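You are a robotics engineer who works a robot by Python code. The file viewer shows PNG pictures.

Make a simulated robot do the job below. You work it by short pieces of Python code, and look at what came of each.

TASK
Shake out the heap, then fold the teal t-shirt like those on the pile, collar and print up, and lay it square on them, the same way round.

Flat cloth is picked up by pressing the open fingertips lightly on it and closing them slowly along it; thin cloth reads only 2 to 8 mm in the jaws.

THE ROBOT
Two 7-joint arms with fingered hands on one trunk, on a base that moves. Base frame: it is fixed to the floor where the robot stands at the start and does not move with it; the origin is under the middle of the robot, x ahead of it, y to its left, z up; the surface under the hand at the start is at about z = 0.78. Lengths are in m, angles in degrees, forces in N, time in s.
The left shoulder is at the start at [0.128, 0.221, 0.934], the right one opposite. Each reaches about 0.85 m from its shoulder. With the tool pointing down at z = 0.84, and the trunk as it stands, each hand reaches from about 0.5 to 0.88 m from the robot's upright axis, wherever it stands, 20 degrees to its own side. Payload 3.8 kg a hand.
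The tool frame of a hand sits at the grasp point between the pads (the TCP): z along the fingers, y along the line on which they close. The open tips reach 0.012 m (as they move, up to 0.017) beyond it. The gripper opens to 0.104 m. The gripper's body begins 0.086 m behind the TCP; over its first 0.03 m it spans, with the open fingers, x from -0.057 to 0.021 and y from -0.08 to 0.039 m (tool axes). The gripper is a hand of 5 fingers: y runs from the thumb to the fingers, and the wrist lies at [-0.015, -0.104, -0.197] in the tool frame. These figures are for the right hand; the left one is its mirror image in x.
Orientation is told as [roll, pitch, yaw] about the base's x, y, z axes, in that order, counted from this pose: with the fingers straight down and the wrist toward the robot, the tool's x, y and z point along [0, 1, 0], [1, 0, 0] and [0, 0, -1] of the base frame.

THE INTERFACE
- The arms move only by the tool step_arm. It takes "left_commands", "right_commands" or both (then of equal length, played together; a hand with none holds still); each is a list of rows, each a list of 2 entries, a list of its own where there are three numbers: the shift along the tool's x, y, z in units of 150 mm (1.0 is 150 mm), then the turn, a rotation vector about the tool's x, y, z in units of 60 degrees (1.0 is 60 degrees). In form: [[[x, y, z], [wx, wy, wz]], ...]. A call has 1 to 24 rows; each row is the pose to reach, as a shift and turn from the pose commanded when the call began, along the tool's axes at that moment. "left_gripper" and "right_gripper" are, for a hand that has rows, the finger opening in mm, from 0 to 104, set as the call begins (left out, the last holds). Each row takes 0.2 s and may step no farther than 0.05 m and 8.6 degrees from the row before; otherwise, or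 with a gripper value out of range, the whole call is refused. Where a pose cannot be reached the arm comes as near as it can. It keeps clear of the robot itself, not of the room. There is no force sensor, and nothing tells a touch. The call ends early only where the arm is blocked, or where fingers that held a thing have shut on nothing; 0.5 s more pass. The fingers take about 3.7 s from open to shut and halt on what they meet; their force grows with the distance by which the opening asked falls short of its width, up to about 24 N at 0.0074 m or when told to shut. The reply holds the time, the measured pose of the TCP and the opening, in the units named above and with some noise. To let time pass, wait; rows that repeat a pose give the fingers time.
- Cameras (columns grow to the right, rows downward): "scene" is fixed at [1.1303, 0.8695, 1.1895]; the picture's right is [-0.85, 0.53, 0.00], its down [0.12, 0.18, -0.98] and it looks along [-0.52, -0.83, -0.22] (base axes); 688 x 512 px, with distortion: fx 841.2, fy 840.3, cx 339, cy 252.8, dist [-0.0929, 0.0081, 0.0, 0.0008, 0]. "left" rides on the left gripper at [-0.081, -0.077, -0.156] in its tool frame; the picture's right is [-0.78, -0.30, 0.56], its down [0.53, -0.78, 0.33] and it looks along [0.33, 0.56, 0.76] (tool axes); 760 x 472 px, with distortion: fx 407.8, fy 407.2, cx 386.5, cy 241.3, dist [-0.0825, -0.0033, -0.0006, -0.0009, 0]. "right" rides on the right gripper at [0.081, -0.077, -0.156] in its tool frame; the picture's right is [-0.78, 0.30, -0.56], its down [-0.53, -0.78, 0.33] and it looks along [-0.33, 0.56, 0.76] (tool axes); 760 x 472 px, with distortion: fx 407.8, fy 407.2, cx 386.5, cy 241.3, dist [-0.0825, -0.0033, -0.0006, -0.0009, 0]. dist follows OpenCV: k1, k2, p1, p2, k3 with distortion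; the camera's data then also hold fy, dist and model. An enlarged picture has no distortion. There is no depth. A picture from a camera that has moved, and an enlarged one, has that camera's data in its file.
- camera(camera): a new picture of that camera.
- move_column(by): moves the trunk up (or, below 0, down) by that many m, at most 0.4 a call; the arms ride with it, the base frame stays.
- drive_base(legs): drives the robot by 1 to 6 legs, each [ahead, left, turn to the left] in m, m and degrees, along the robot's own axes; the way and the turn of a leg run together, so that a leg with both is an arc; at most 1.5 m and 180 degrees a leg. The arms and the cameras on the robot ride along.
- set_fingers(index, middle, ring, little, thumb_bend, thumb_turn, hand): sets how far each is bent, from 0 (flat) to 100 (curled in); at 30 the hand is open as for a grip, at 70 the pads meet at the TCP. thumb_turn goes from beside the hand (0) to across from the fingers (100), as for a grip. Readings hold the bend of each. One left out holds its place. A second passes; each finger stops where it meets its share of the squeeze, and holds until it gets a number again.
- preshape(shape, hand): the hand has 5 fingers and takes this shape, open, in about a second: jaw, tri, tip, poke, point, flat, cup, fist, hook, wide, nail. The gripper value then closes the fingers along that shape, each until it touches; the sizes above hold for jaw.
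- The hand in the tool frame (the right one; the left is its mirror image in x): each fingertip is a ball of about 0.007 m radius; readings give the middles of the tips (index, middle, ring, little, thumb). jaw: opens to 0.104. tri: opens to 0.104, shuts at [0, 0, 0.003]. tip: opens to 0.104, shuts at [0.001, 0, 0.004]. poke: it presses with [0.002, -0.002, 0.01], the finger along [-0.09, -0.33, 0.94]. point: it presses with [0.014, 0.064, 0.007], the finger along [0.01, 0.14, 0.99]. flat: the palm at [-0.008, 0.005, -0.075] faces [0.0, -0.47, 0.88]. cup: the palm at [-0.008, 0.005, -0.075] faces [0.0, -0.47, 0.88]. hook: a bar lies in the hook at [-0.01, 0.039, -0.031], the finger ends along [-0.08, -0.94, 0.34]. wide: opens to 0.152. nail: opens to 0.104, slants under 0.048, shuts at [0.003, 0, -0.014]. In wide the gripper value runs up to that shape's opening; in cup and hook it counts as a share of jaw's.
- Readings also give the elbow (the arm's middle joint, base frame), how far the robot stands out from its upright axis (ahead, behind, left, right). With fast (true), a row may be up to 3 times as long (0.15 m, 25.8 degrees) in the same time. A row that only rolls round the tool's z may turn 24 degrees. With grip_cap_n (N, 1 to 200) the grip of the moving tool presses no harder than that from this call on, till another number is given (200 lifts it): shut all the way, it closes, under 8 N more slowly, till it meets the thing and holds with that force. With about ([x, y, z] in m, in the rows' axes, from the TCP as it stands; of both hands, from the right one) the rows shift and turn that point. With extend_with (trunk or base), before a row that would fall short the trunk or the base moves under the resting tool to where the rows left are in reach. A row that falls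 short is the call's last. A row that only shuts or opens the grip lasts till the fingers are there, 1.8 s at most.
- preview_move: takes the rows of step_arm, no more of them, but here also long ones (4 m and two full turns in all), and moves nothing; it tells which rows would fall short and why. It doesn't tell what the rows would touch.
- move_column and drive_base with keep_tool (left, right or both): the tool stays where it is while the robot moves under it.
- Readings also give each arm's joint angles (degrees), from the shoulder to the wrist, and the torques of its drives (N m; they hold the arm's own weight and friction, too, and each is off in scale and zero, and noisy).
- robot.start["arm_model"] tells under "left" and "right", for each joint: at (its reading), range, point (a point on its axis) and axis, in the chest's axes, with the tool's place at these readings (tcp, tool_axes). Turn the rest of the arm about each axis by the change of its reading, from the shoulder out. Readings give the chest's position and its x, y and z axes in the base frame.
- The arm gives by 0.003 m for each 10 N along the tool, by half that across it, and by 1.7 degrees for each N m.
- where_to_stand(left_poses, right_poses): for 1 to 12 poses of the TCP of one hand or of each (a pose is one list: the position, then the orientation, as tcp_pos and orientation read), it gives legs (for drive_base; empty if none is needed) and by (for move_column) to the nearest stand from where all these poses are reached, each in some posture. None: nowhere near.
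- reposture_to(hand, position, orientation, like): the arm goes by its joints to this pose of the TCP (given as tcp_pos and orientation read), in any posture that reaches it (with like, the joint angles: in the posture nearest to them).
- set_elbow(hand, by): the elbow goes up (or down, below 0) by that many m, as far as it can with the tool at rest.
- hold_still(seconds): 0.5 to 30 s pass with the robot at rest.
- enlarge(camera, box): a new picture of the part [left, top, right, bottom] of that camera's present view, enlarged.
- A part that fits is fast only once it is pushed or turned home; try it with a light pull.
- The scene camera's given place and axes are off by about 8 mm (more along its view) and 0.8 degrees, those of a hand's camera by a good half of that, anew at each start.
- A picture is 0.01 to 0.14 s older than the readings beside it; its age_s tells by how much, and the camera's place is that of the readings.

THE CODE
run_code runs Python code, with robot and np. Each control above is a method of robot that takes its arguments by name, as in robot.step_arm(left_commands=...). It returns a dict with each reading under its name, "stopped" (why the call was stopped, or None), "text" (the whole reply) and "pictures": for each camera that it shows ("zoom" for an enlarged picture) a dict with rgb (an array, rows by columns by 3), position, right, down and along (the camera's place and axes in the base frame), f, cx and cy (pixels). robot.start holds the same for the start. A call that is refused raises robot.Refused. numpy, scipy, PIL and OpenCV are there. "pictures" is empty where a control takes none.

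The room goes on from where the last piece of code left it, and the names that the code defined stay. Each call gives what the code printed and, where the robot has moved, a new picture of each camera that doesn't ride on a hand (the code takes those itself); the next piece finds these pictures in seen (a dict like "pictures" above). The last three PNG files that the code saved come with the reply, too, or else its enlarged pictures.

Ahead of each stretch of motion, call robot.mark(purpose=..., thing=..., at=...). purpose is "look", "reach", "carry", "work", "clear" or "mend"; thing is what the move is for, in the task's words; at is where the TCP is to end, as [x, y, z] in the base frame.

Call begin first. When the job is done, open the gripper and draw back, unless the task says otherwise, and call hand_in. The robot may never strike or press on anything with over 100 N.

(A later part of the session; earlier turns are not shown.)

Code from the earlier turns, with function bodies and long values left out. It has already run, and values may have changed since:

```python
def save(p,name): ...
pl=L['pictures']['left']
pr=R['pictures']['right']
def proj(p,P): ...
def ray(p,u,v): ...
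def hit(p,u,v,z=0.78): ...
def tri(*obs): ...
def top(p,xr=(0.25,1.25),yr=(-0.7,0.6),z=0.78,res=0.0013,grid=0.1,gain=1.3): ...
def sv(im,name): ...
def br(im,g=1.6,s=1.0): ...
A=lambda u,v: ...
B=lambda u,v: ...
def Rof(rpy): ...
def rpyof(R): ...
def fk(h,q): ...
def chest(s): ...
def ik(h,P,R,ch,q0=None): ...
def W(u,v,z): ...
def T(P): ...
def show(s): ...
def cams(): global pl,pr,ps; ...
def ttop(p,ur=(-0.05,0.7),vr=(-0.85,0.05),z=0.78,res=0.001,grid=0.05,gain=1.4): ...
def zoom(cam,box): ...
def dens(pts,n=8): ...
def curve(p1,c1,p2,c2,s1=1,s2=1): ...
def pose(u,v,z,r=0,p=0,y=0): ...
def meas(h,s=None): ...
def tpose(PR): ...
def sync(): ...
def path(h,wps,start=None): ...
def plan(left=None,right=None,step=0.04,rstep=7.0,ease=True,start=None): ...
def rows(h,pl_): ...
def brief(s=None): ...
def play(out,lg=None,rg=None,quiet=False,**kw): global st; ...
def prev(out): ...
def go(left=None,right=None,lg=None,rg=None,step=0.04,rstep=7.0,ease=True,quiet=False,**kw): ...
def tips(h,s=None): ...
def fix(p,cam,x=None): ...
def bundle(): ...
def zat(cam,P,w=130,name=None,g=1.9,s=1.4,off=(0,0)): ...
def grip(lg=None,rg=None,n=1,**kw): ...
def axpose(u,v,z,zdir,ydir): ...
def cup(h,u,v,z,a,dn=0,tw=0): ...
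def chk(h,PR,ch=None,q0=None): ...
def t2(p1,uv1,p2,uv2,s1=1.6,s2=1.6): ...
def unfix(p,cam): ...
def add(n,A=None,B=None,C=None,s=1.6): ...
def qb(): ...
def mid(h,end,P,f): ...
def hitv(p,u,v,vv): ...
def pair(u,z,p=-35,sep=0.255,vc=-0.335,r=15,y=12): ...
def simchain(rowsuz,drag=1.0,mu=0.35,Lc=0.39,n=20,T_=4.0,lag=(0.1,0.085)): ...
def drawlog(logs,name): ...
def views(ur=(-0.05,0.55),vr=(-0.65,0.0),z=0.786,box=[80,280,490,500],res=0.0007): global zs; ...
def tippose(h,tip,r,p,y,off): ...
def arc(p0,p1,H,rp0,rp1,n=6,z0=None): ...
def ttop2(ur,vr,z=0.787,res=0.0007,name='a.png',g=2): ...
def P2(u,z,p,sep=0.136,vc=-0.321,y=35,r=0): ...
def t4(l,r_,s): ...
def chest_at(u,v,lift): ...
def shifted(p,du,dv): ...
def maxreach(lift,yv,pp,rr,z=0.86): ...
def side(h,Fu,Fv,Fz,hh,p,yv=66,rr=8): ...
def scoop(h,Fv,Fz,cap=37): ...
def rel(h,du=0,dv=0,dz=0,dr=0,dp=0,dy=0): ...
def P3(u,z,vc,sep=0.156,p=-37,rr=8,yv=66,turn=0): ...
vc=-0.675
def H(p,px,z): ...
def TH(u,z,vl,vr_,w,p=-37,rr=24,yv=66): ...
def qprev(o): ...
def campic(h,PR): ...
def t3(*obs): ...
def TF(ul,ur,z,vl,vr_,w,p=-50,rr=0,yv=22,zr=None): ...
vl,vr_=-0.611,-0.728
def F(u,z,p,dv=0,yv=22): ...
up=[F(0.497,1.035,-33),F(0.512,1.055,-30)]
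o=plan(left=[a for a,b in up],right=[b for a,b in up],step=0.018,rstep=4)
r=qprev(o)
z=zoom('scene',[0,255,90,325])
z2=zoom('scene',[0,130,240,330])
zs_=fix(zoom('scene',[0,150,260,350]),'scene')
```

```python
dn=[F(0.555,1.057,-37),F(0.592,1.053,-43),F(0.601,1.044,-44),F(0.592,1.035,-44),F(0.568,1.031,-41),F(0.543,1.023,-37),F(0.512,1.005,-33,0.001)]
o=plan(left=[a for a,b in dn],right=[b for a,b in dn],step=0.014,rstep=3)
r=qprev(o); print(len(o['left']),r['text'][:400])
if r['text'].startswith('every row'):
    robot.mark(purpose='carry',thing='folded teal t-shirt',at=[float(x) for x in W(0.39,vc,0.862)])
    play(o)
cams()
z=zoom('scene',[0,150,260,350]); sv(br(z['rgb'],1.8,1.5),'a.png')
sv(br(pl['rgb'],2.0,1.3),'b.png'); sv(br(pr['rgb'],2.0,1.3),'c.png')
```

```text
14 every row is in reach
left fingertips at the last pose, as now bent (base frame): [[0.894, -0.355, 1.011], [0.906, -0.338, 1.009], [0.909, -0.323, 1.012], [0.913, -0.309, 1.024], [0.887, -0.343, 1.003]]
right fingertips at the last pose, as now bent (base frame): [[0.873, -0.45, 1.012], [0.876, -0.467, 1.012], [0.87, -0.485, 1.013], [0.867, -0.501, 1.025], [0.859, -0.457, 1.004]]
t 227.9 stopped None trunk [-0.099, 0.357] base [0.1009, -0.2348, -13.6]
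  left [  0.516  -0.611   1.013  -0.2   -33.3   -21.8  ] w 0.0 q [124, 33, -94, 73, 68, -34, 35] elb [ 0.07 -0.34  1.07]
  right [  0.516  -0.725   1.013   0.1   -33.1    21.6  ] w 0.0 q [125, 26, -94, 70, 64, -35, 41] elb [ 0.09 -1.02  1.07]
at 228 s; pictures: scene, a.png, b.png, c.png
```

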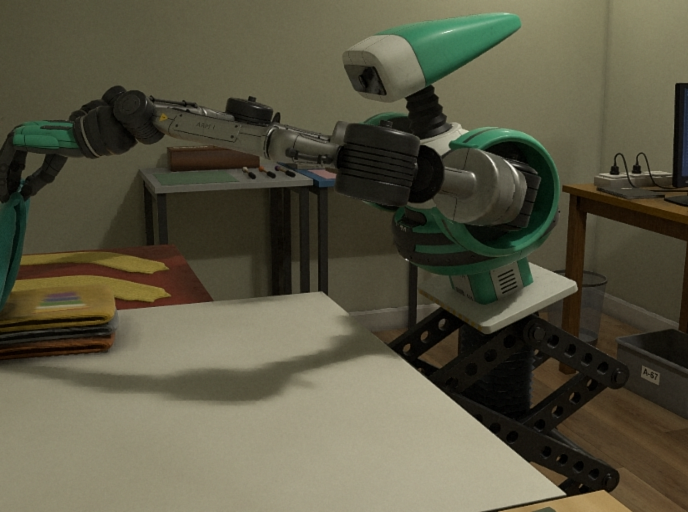

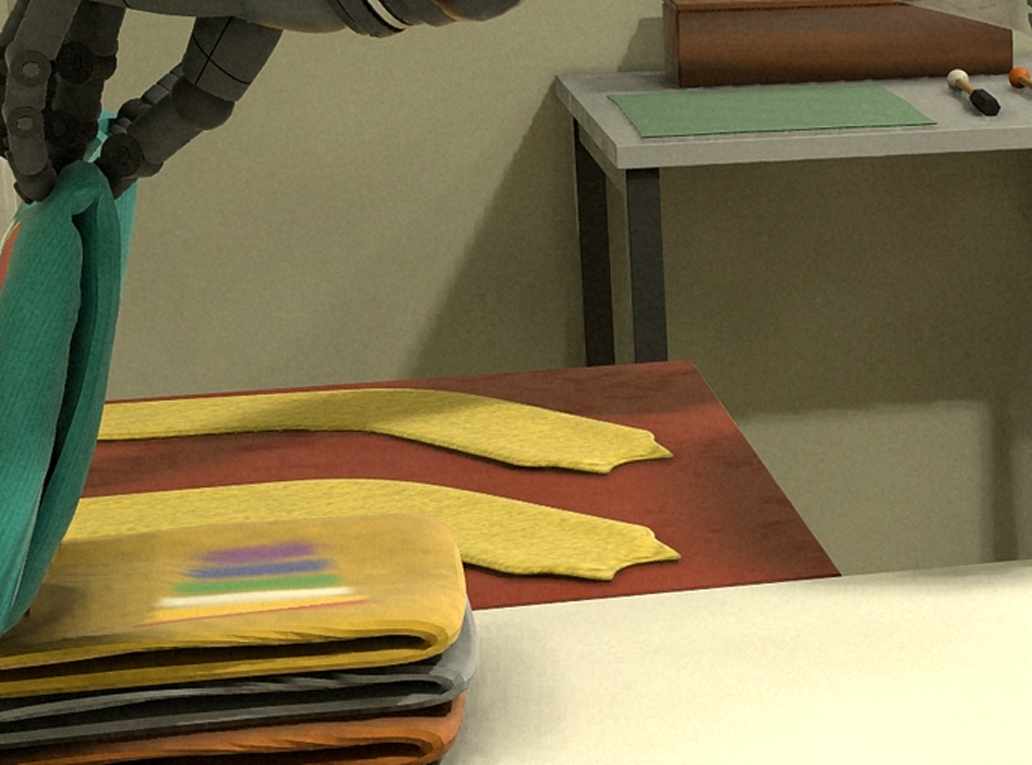

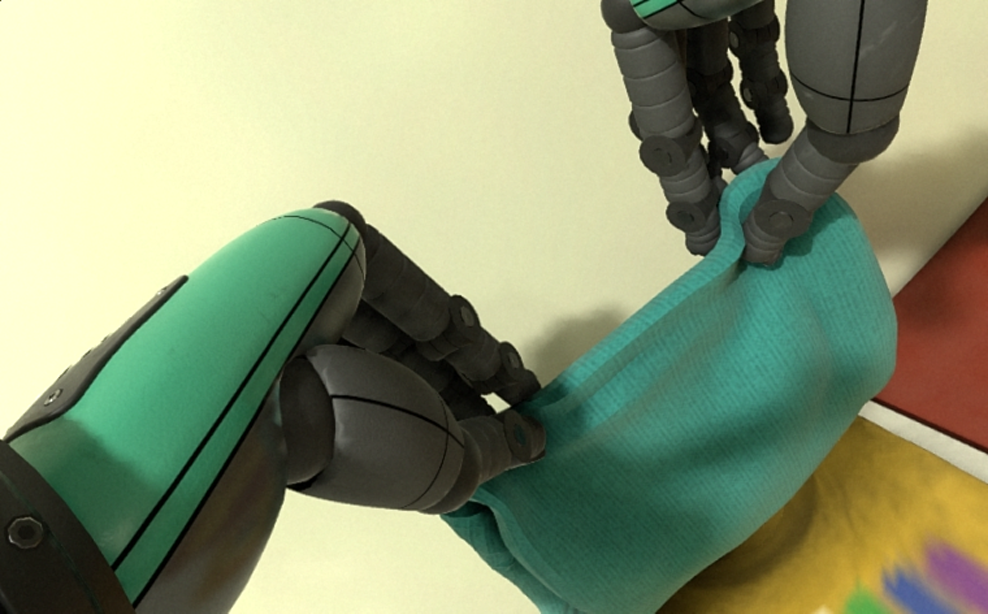

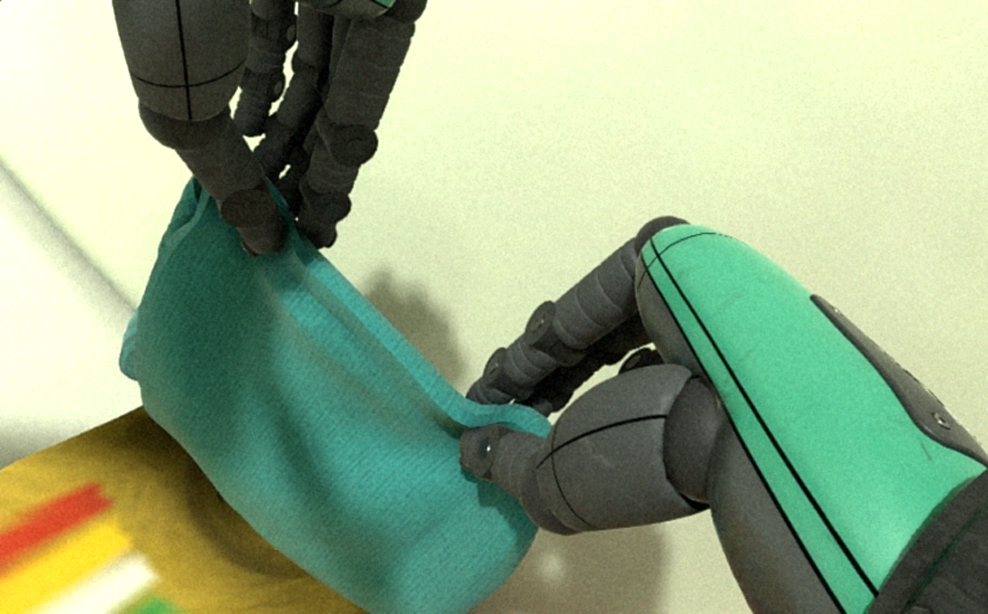

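```python
def F2(u,z,p,dv=0,du=0): return TF(u+du/2,u-du/2,z,vl+dv,vr_+dv,0,p=p)
dn=[F2(0.470,0.970,-38,0.002,0.001),F2(0.437,0.934,-45,0.003,0.002),F2(0.410,0.895,-52,0.003,0.002),F2(0.396,0.866,-57,0.003,0.002),F2(0.392,0.853,-58,0.003,0.002)]
o=plan(left=[a for a,b in dn],right=[b for a,b in dn],step=0.018,rstep=3.5)
r=qprev(o); print(len(o['left']),r['text'][:30])
if r['text'].startswith('every row'):
    play(o)
cams()
z=zoom('scene',[0,215,200,365]); sv(br(z['rgb'],1.8,1.5),'a.png')
sv(br(pl['rgb'],2.0,1.3),'b.png'); sv(br(pr['rgb'],2.0,1.3),'c.png')
```

```text
12 every row is in reach
left fin
t 231.1 stopped None trunk [-0.099, 0.357] base [0.1009, -0.2348, -13.6]
  left [  0.393  -0.608   0.863   0.1   -58.    -22.3  ] w 0.0 q [78, 54, -76, 113, -33, -36, 102] elb [-0.01 -0.25  0.91]
  right [  0.391  -0.725   0.864   0.    -58.3    21.8  ] w 0.0 q [86, 47, -84, 111, -32, -44, 102] elb [ 0.02 -1.1   0.92]
at 232 s; pictures: scene, a.png, b.png, c.png
```

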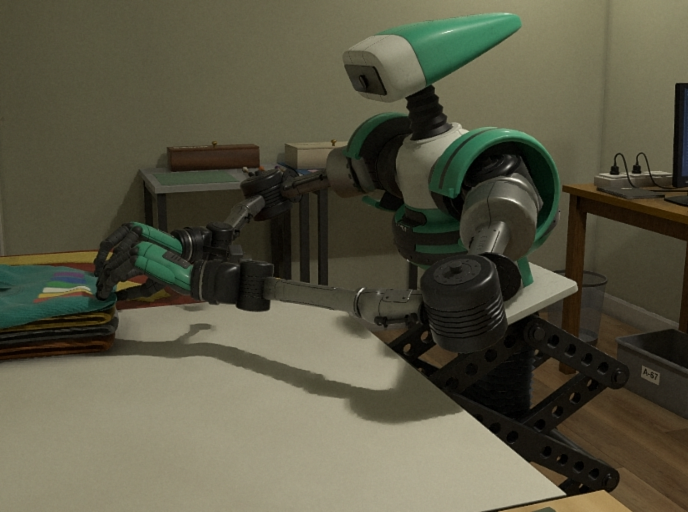

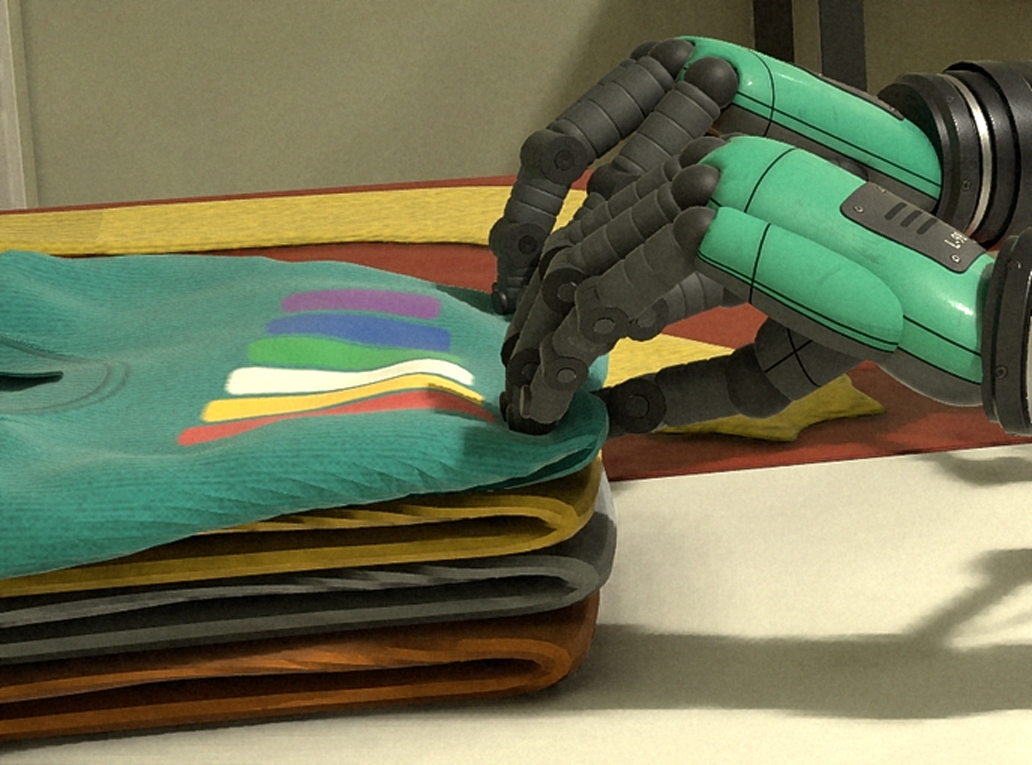

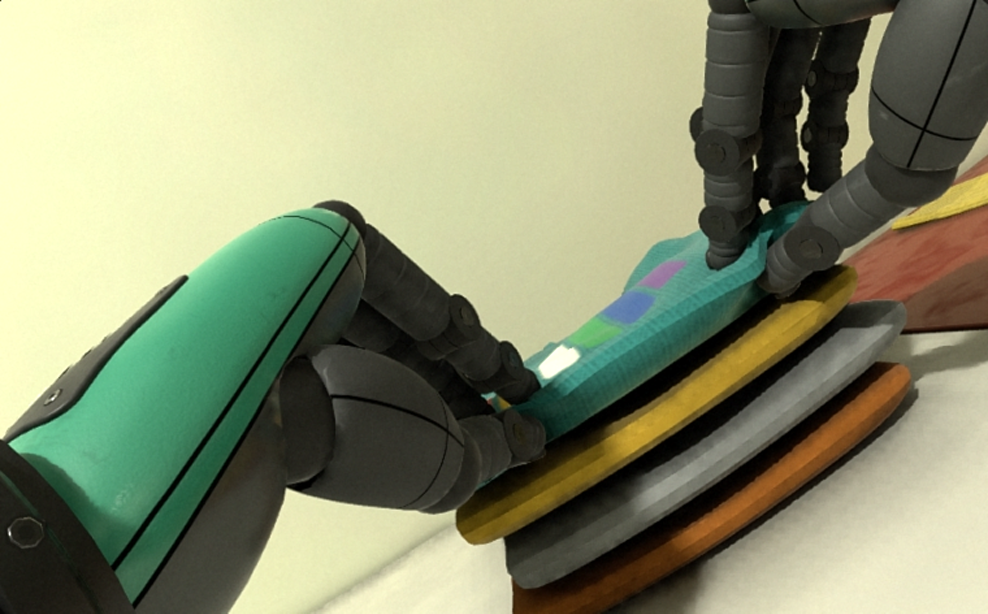

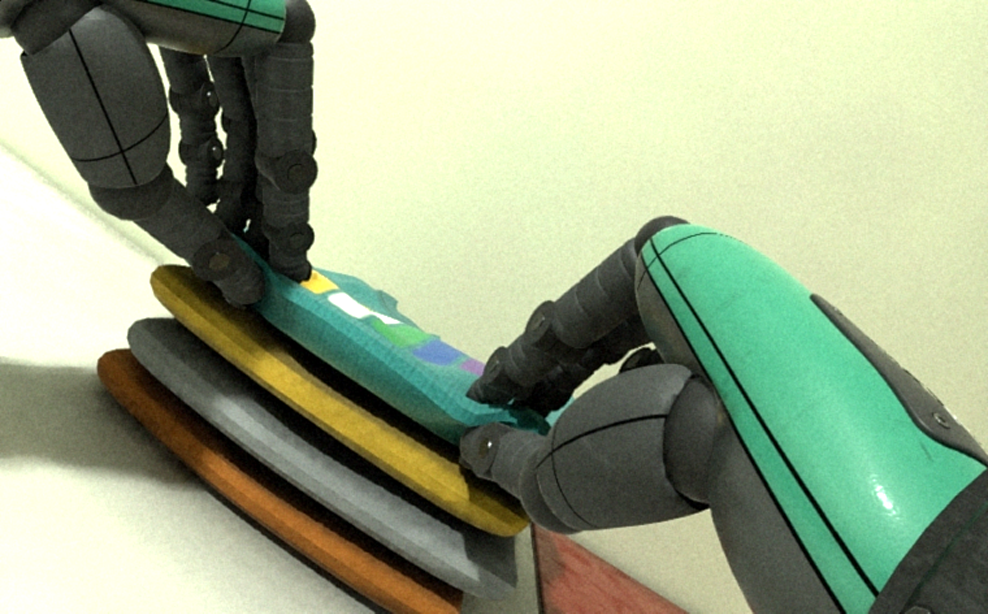

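```python
z=zoom('scene',[0,245,130,345]); Z=fix(z,'scene'); sv(br(z['rgb'],1.9,1.5),'a.png')
zz=fix(zoom('scene',[0,215,200,365]),'scene')
for n,px in [('neck low',(131,378)),('neck rib',(64,376)),('red far-left',(178,441)),('purple far',(283,298)),('purple near',(440,305)),('white far',(226,382))]:
    print(n,[np.round(T(hit(zz,px[0]/1.5,px[1]/1.5,h_)),3).tolist() for h_ in (0.86,0.87,0.88)])
z=zoom('left',[380,150,660,350]); sv(br(z['rgb'],2.0,1.3),'b.png')
z=zoom('right',[160,160,440,360]); sv(br(z['rgb'],2.0,1.3),'c.png')
```

```text
neck low [[0.522, -0.688, 0.86], [0.52, -0.648, 0.87], [0.518, -0.608, 0.88]]
neck rib [[0.541, -0.696, 0.86], [0.539, -0.656, 0.87], [0.536, -0.616, 0.88]]
red far-left [[0.507, -0.609, 0.86], [0.506, -0.572, 0.87], [0.504, -0.535, 0.88]]
purple far [[0.477, -0.78, 0.86], [0.477, -0.737, 0.87], [0.476, -0.695, 0.88]]
purple near [[0.429, -0.755, 0.86], [0.43, -0.713, 0.87], [0.431, -0.671, 0.88]]
white far [[0.494, -0.674, 0.86], [0.493, -0.635, 0.87], [0.492, -0.595, 0.88]]
at 232 s; pictures: a.png, b.png, c.png
```

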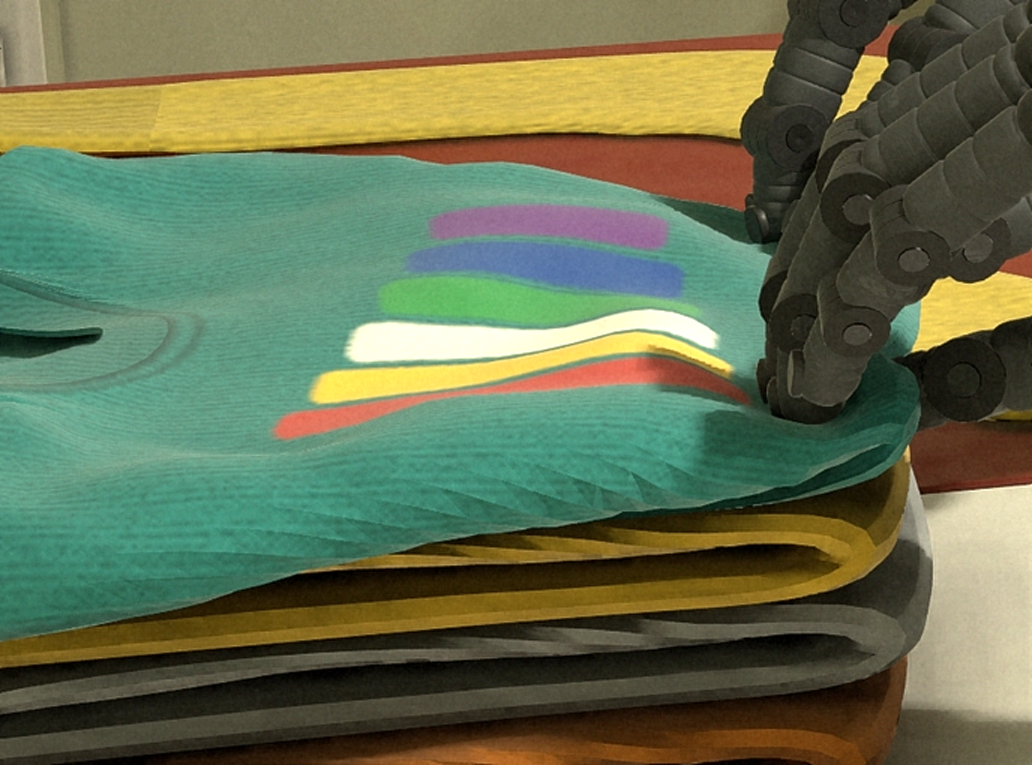

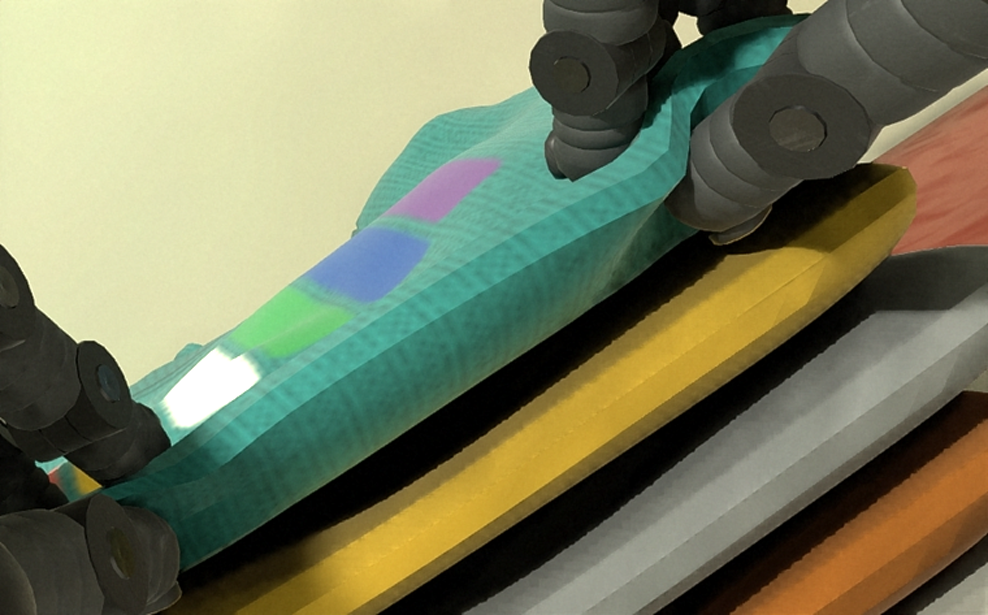

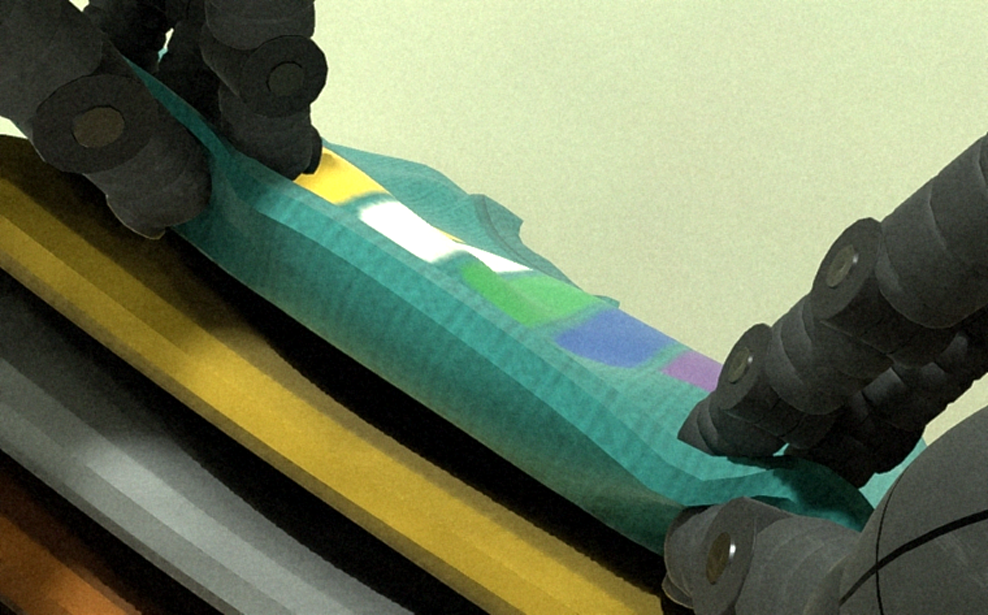

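```python
def F3(u,z,w,p=-58,ds=0): return TF(u+0.001,u-0.001,z,vl+0.003+ds,vr_+0.003-ds,w,p=p)
seq=[F3(0.3915,0.852,4),F3(0.390,0.850,10),F3(0.387,0.8485,16),F3(0.381,0.8475,21,ds=0.001),F3(0.373,0.847,27,ds=0.003),F3(0.363,0.848,32,ds=0.006),F3(0.353,0.853,38,p=-56,ds=0.009)]
o={'left':[a for a,b in seq],'right':[b for a,b in seq]}
a=pose(0.39,vc+0.14,0.985,0,-12,-30); b=pose(0.39,vc-0.13,0.985,0,-12,30)
m=F3(0.345,0.885,45,p=-46,ds=0.025)
o2=plan(left=[m[0],a],right=[m[1],b],step=0.025,rstep=6,start={'left':seq[-1][0],'right':seq[-1][1]})
for h in o: o[h]+=o2[h]
r=qprev(o); print(len(o['left']),r['text'][:30])
if r['text'].startswith('every row'):
    robot.mark(purpose='clear',thing='folded teal t-shirt',at=[float(x) for x in W(0.39,vc,0.985)])
    play(o,lg=50,rg=50)
cams()
ttop2((0.33,0.66),(-0.83,-0.52),z=0.855,res=0.0006)
zl=zoom('left',[370,60,720,380]); zr=zoom('right',[50,60,430,380]); zs=zoom('scene',[0,235,160,365])
sv(np.vstack([br(zl['rgb'],2.0,1.2),br(zr['rgb'],2.0,1.2)]),'b.png'); sv(br(zs['rgb'],1.9,1.4),'c.png')
```

```text
15 every row is in reach
left fin
t 236.7 stopped None trunk [-0.099, 0.357] base [0.1009, -0.2348, -13.6]
  left [  0.39   -0.534   0.985   0.1   -12.    -30.2  ] w 0.0508 q [125, 51, -86, 91, 90, -58, 13] elb [ 0.02 -0.26  1.06]
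  right [  0.39   -0.805   0.986   0.    -12.     30.2  ] w 0.0506 q [128, 46, -90, 90, 89, -56, 19] elb [ 0.03 -1.1   1.07]
at 237 s; pictures: scene, a.png, b.png, c.png
```

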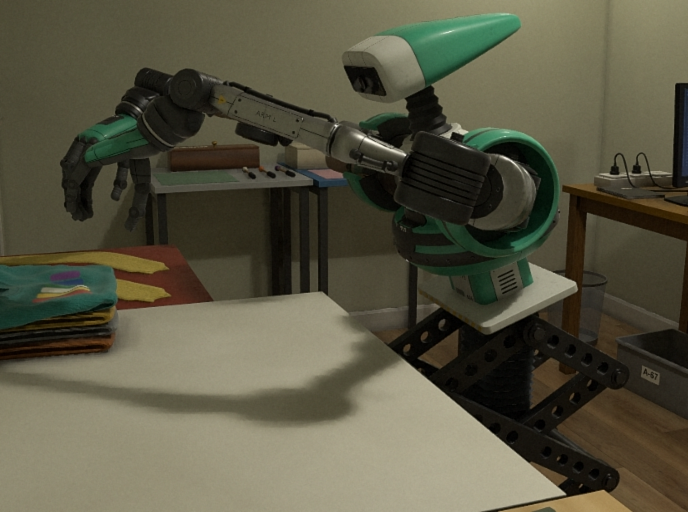

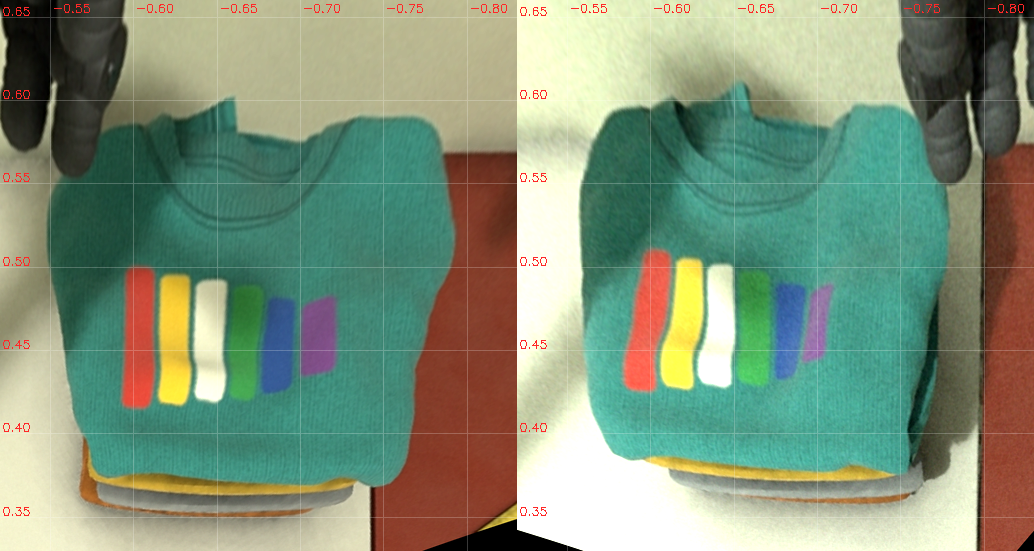

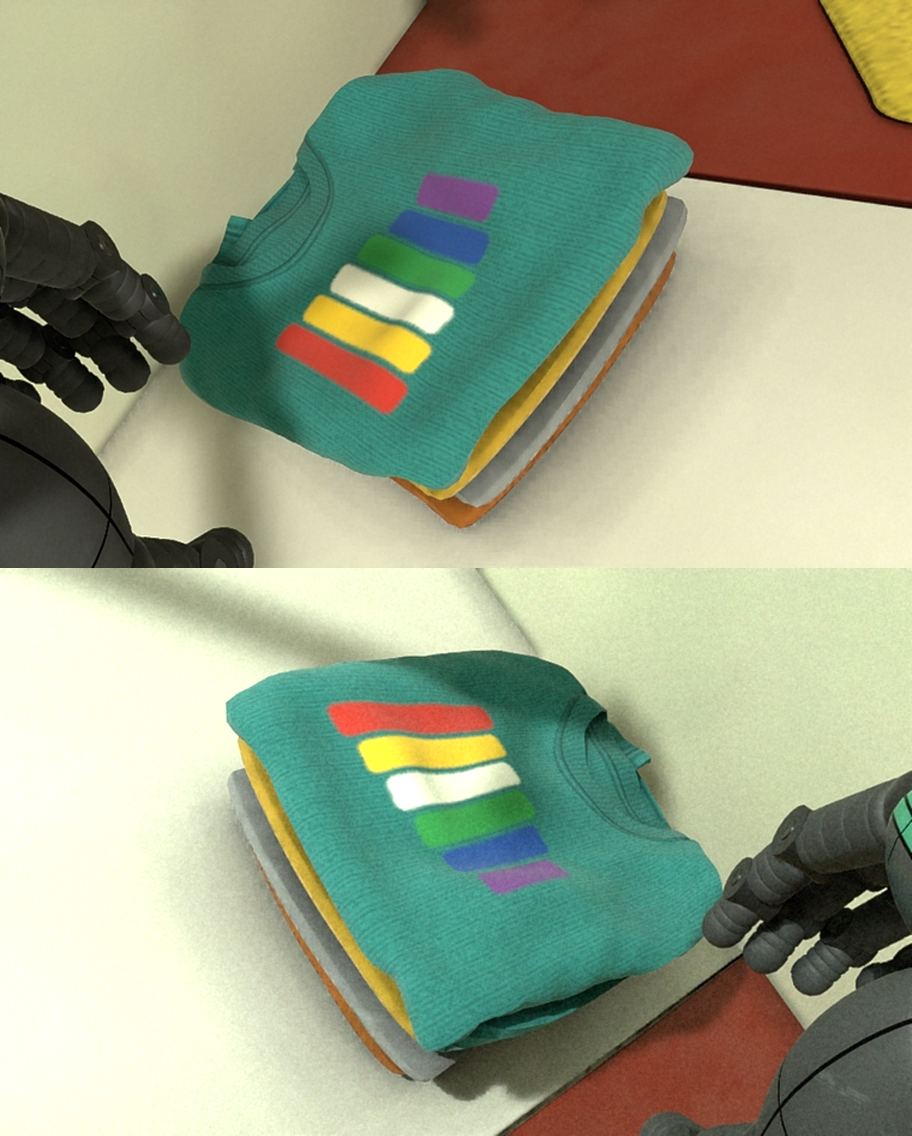

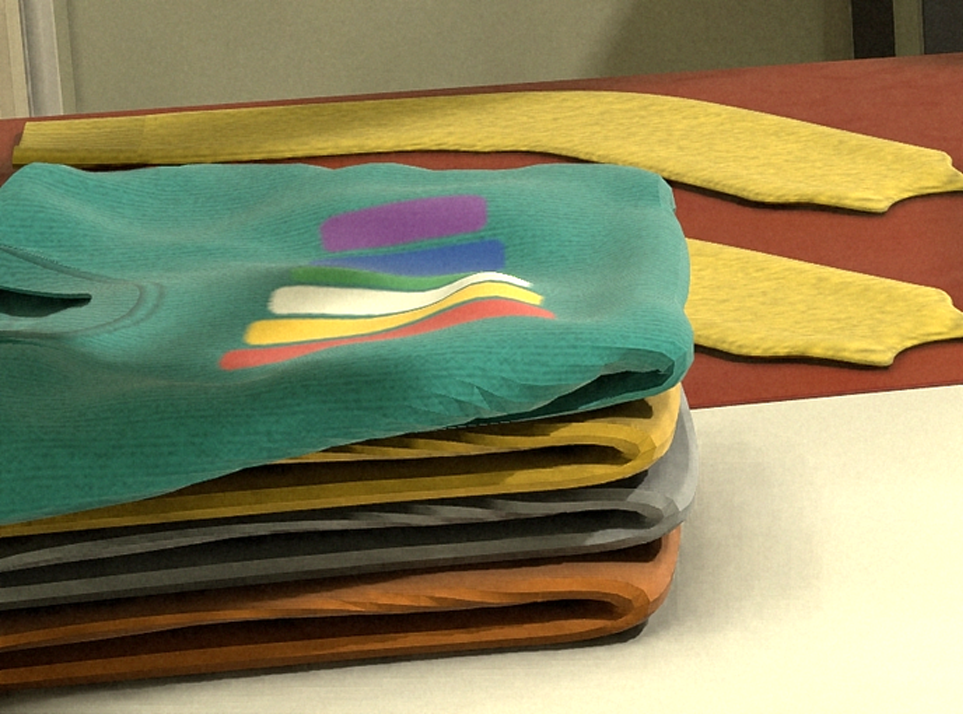

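```python
L,Rr,S=fix(zl,'left'),fix(zr,'right'),fix(zs,'scene')
def t3(*obs):
    X,e=tri(*[(p,x,y) for p,(x,y) in obs]); return np.round(T(X),3),np.round(e,3)
fl_=lambda x,y:(x/1.2,y/1.2); fr_=lambda x,y:(x/1.2,(y-568)/1.2); fs_=lambda x,y:(x/1.4,y/1.4)
feat={'red near-left':((390,414),(328,706),(555,316)),'red far-left':((276,346),(490,706),(221,366)),'purple near-right':((500,186),(499,893),(484,196)),'purple far-right':((423,175),(567,875),(324,215)),
'white near-left':((434,334),(386,778),None),'white far-left':((330,287),(513,765),(270,312)),'blue near-left':((480,261),(444,857),None),'tab':((231,217),(651,762),None),'fold NR':((692,160),(422,1047),(665,182)),'fold NL':((450,487),(227,712),(675,372)),'neck R':((305,140),(690,840),None)}
for n,(a,b,c) in feat.items():
    print(n,'LR',*t3((L,fl_(*a)),(Rr,fr_(*b))), ('RS',*t3((Rr,fr_(*b)),(S,fs_(*c)))) if c else '')
print('camL',T(L['position']),'camR',T(Rr['position']))
print('left edge')
for px in [(183,378),(200,400),(250,422),(300,446),(360,472),(420,480),(450,488)]:
    print(np.round(T(hit(L,*fl_(*px),0.845)),3))
print('orange NL',np.round(T(hit(L,*fl_(465,527),0.79)),3),'yellow NL',np.round(T(hit(L,*fl_(440,499),0.83)),3))
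print('right edge')
for px in [(722,895),(700,945),(660,968),(620,983),(570,1012),(520,1035),(460,1049)]:
    print(np.round(T(hit(Rr,*fr_(*px),0.865)),3),np.round(T(hit(Rr,*fr_(*px),0.845)),3))
for px,vv in [((0,523),-0.556),((120,503),-0.556),((260,465),-0.562),((400,437),-0.57)]:
    print('scene lower edge',np.round(hitv(S,*fs_(*px),vv),3))
```

```text
red near-left LR [ 0.417 -0.593  0.863] [0.005 0.005] ('RS', array([ 0.421, -0.596,  0.869]), array([0.002, 0.002]))
red far-left LR [ 0.511 -0.598  0.85 ] [0.007 0.007] ('RS', array([ 0.508, -0.603,  0.862]), array([0., 0.]))
purple near-right LR [ 0.43  -0.71   0.874] [0.004 0.004] ('RS', array([ 0.435, -0.711,  0.877]), array([0.002, 0.002]))
purple far-right LR [ 0.477 -0.713  0.866] [0.002 0.002] ('RS', array([ 0.478, -0.714,  0.872]), array([0.003, 0.003]))
white near-left LR [ 0.421 -0.636  0.863] [0.005 0.005] 
white far-left LR [ 0.497 -0.64   0.855] [0.005 0.005] ('RS', array([ 0.495, -0.643,  0.865]), array([0., 0.]))
blue near-left LR [ 0.427 -0.679  0.858] [0.004 0.004] 
tab LR [ 0.606 -0.66   0.854] [0.002 0.002] 
fold NR LR [ 0.372 -0.751  0.855] [0.003 0.003] ('RS', array([ 0.377, -0.753,  0.866]), array([0.006, 0.006]))
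fold NL LR [ 0.383 -0.581  0.85 ] [0.006 0.006] ('RS', array([ 0.39 , -0.582,  0.854]), array([0.003, 0.003]))
neck R LR [ 0.578 -0.723  0.863] [0.002 0.002] 
camL [ 0.2486 -0.5501  1.1238] camR [ 0.2561 -0.7876  1.1241]
left edge
[ 0.554 -0.551  0.845]
[ 0.53  -0.547  0.845]
[ 0.489 -0.553  0.845]
[ 0.453 -0.558  0.845]
[ 0.417 -0.565  0.845]
[ 0.391 -0.577  0.845]
[ 0.379 -0.581  0.845]
orange NL [ 0.388 -0.574  0.79 ] yellow NL [ 0.386 -0.576  0.83 ]
right edge
[ 0.574 -0.764  0.865] [ 0.598 -0.762  0.845]
[ 0.531 -0.781  0.865] [ 0.552 -0.781  0.845]
[ 0.496 -0.779  0.865] [ 0.514 -0.778  0.845]
[ 0.468 -0.774  0.865] [ 0.485 -0.773  0.845]
[ 0.435 -0.772  0.865] [ 0.449 -0.771  0.845]
[ 0.408 -0.769  0.865] [ 0.42  -0.767  0.845]
[ 0.383 -0.761  0.865] [ 0.393 -0.758  0.845]
scene lower edge [ 0.562 -0.556  0.838]
scene lower edge [ 0.533 -0.556  0.84 ]
scene lower edge [ 0.499 -0.562  0.845]
scene lower edge [ 0.464 -0.57   0.847]
at 237 s; pictures: none, as the robot has not moved
```

```python
def T1(h,u,v,z,w,p=-55,rr=22,yv=68):
    s=1 if h=='left' else -1
    P,R=pose(u,v,z,s*rr,p,-s*yv)
    return (P-R@np.array([0,-(0.0085+w/2000),0.003]),R)
def body(h,PR):
    s=1 if h=='right' else -1
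    return {n:np.round(T(PR[0]+PR[1]@np.array([s*x,y,z])),3).tolist() for n,(x,y,z) in dict(cam=(0.081,-0.077,-0.156),wrist=(-0.015,-0.104,-0.197),heel=(0,-0.08,-0.1)).items()}
wl=[T1('left',0.47,-0.485,0.90,55,-38,12,52),T1('left',0.52,-0.505,0.835,55,-52,22,68)]
wl2=wl+[T1('left',0.522,-0.556,0.825,55,-52),T1('left',0.522,-0.557,0.862,30,-58),T1('left',0.522,-0.62,0.864,0,-58)]
for x in wl2: print(np.round(tpose(x),3),body('left',x))
r=qprev(plan(left=wl2,step=0.03,rstep=7)); print(r['text'][:600])
print(robot.start['arm_model']['left']['range'])
```

```text
[  0.486  -0.506   0.924  12.    -38.    -52.   ] {'cam': [0.309, -0.461, 0.984], 'wrist': [0.34, -0.363, 1.015], 'heel': [0.394, -0.422, 0.952]}
[  0.526  -0.524   0.865  22.    -52.    -68.   ] {'cam': [0.351, -0.447, 0.875], 'wrist': [0.391, -0.349, 0.899], 'heel': [0.446, -0.425, 0.859]}
[  0.528  -0.575   0.855  22.    -52.    -68.   ] {'cam': [0.353, -0.498, 0.865], 'wrist': [0.393, -0.4, 0.889], 'heel': [0.448, -0.476, 0.849]}
[  0.525  -0.567   0.883  22.    -58.    -68.   ] {'cam': [0.349, -0.489, 0.879], 'wrist': [0.389, -0.39, 0.895], 'heel': [0.445, -0.469, 0.865]}
[  0.522  -0.622   0.873  22.    -58.    -68.   ] {'cam': [0.346, -0.545, 0.868], 'wrist': [0.386, -0.446, 0.884], 'heel': [0.442, -0.524, 0.854]}
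every row is in reach
left fingertips at the last pose, as now bent (base frame): [[0.895, -0.38, 0.897], [0.91, -0.372, 0.901], [0.922, -0.363, 0.906], [0.929, -0.348, 0.916], [0.895, -0.343, 0.843]]
[[-66.0, 170.0], [-23.0, 147.0], [-147.0, 147.0], [2.0, 144.0], [-164.0, 164.0], [-115.0, 115.0], [-172.0, 172.0]]
at 237 s; pictures: scene
```

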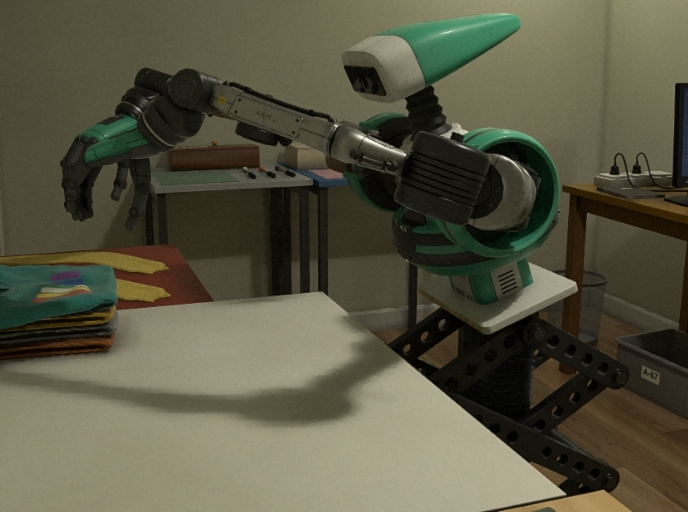

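```python
K=dict(rr=17,yv=70)
wl=[T1('left',0.47,-0.485,0.90,55,-38,10,52),T1('left',0.52,-0.512,0.830,55,-52,**K)]
print(body('left',T1('left',0.522,-0.62,0.864,0,-58,**K)))
r=qprev(plan(left=wl+[T1('left',0.522,-0.556,0.825,55,-52,**K),T1('left',0.522,-0.557,0.862,30,-58,**K),T1('left',0.522,-0.62,0.864,0,-58,**K)],step=0.03,rstep=7)); print(r['text'][:30])
if r['text'].startswith('every row'):
    robot.mark(purpose='reach',thing='left edge of the teal t-shirt',at=[float(x) for x in wl[-1][0]])
    play(plan(left=wl,step=0.025,rstep=6),lg=55)
cams()
z=zoom('scene',[0,215,200,365]); sv(br(z['rgb'],1.8,1.5),'a.png')
sv(br(pl['rgb'],2.0,1.3),'b.png'); z=zoom('left',[380,230,660,430]); sv(br(z['rgb'],2.4,1.3),'c.png'); ZL=fix(z,'left')
```

```text
{'cam': [0.356, -0.526, 0.874], 'wrist': [0.406, -0.432, 0.887], 'heel': [0.452, -0.516, 0.856]}
every row is in reach
left fin
t 239.0 stopped None trunk [-0.099, 0.357] base [0.1009, -0.2348, -13.6]
  left [  0.527  -0.531   0.86   17.1   -52.2   -70.2  ] w 0.0538 q [87, 24, -44, 32, 139, -57, -100] elb [ 0.08 -0.37  0.91]
  right [  0.39   -0.805   0.985   0.    -12.     30.2  ] w 0.0506 q [128, 46, -90, 90, 89, -56, 19] elb [ 0.03 -1.1   1.07]
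at 239 s; pictures: scene, a.png, b.png, c.png
```

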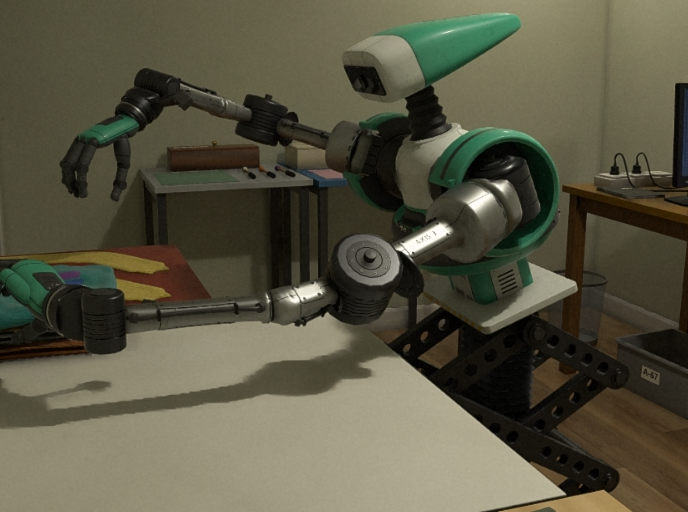

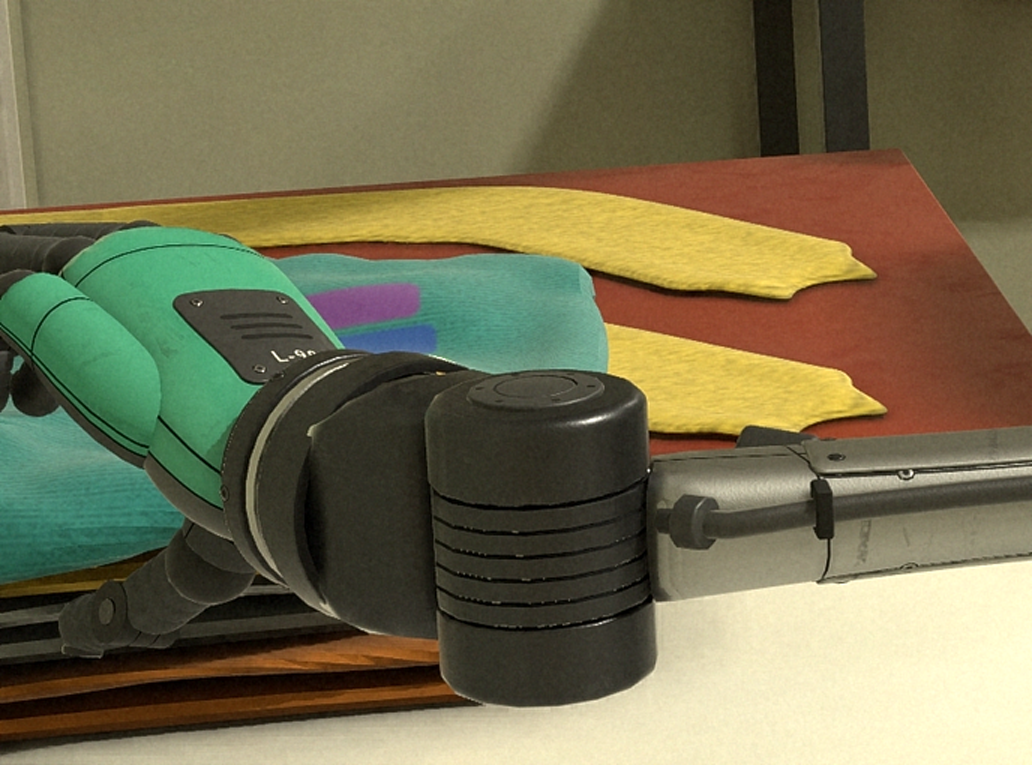

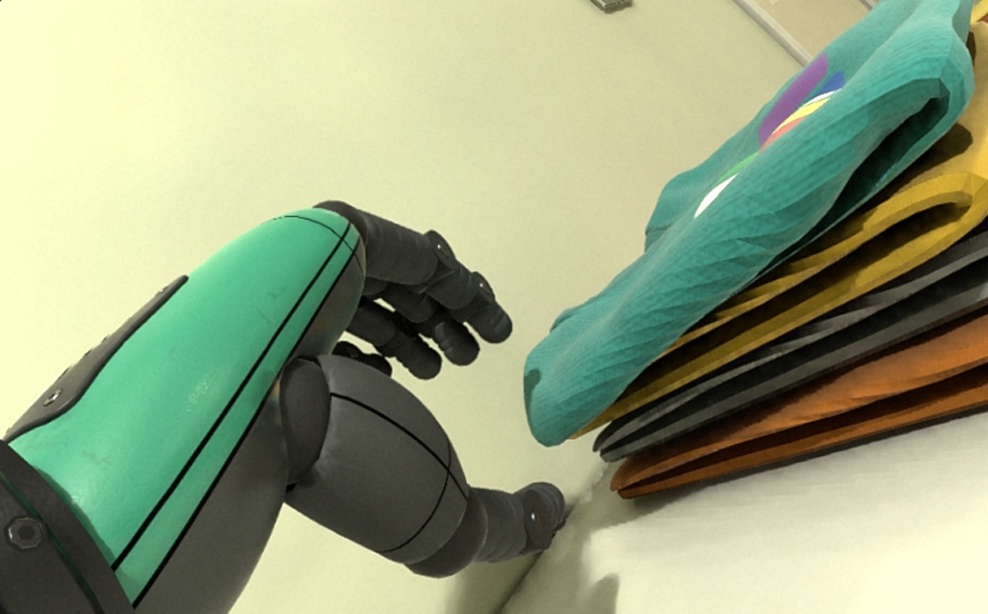

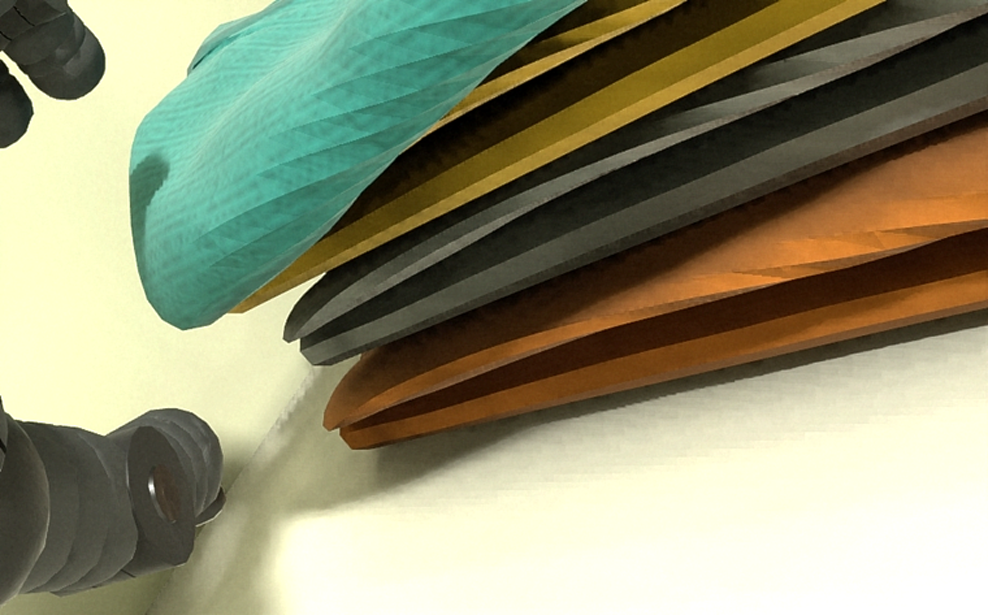

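```python
o=plan(left=[T1('left',0.522,-0.538,0.8235,55,-52,**K),T1('left',0.523,-0.560,0.8235,55,-52,**K)],step=0.016,rstep=4)
play(o,quiet=True)
N=9; seq=[]
for i in range(1,N+2):
    f=min(1,i/N); g=min(1,i/7)
    seq.append(T1('left',0.523,-0.560-0.001*f,0.8235+0.0405*g,55*(1-min(1,i/10)),-52-6*f,**K))
seq.append(seq[-1])
play({'left':seq},lg=0)
cams()
z=zoom('scene',[0,215,200,365]); sv(br(z['rgb'],1.8,1.5),'a.png')
sv(br(pl['rgb'],2.0,1.3),'b.png'); z=zoom('right',[50,40,430,360]); sv(br(z['rgb'],2.0,1.3),'c.png')
print(np.round([T(p) for p in tips('left')],3))
```

```text
t 243.1 stopped None trunk [-0.099, 0.357] base [0.1009, -0.2348, -13.6]
  left [  0.523  -0.562   0.872  17.    -58.    -70.   ] w 0.0 q [82, 23, -38, 39, 140, -53, -100] elb [ 0.08 -0.37  0.89]
  right [  0.39   -0.805   0.985   0.    -12.     30.2  ] w 0.0506 q [128, 46, -90, 90, 89, -56, 19] elb [ 0.03 -1.1   1.07]
[[ 0.521 -0.572  0.872]
 [ 0.535 -0.561  0.876]
 [ 0.547 -0.549  0.88 ]
 [ 0.551 -0.532  0.886]
 [ 0.523 -0.559  0.86 ]]
at 244 s; pictures: scene, a.png, b.png, c.png
```

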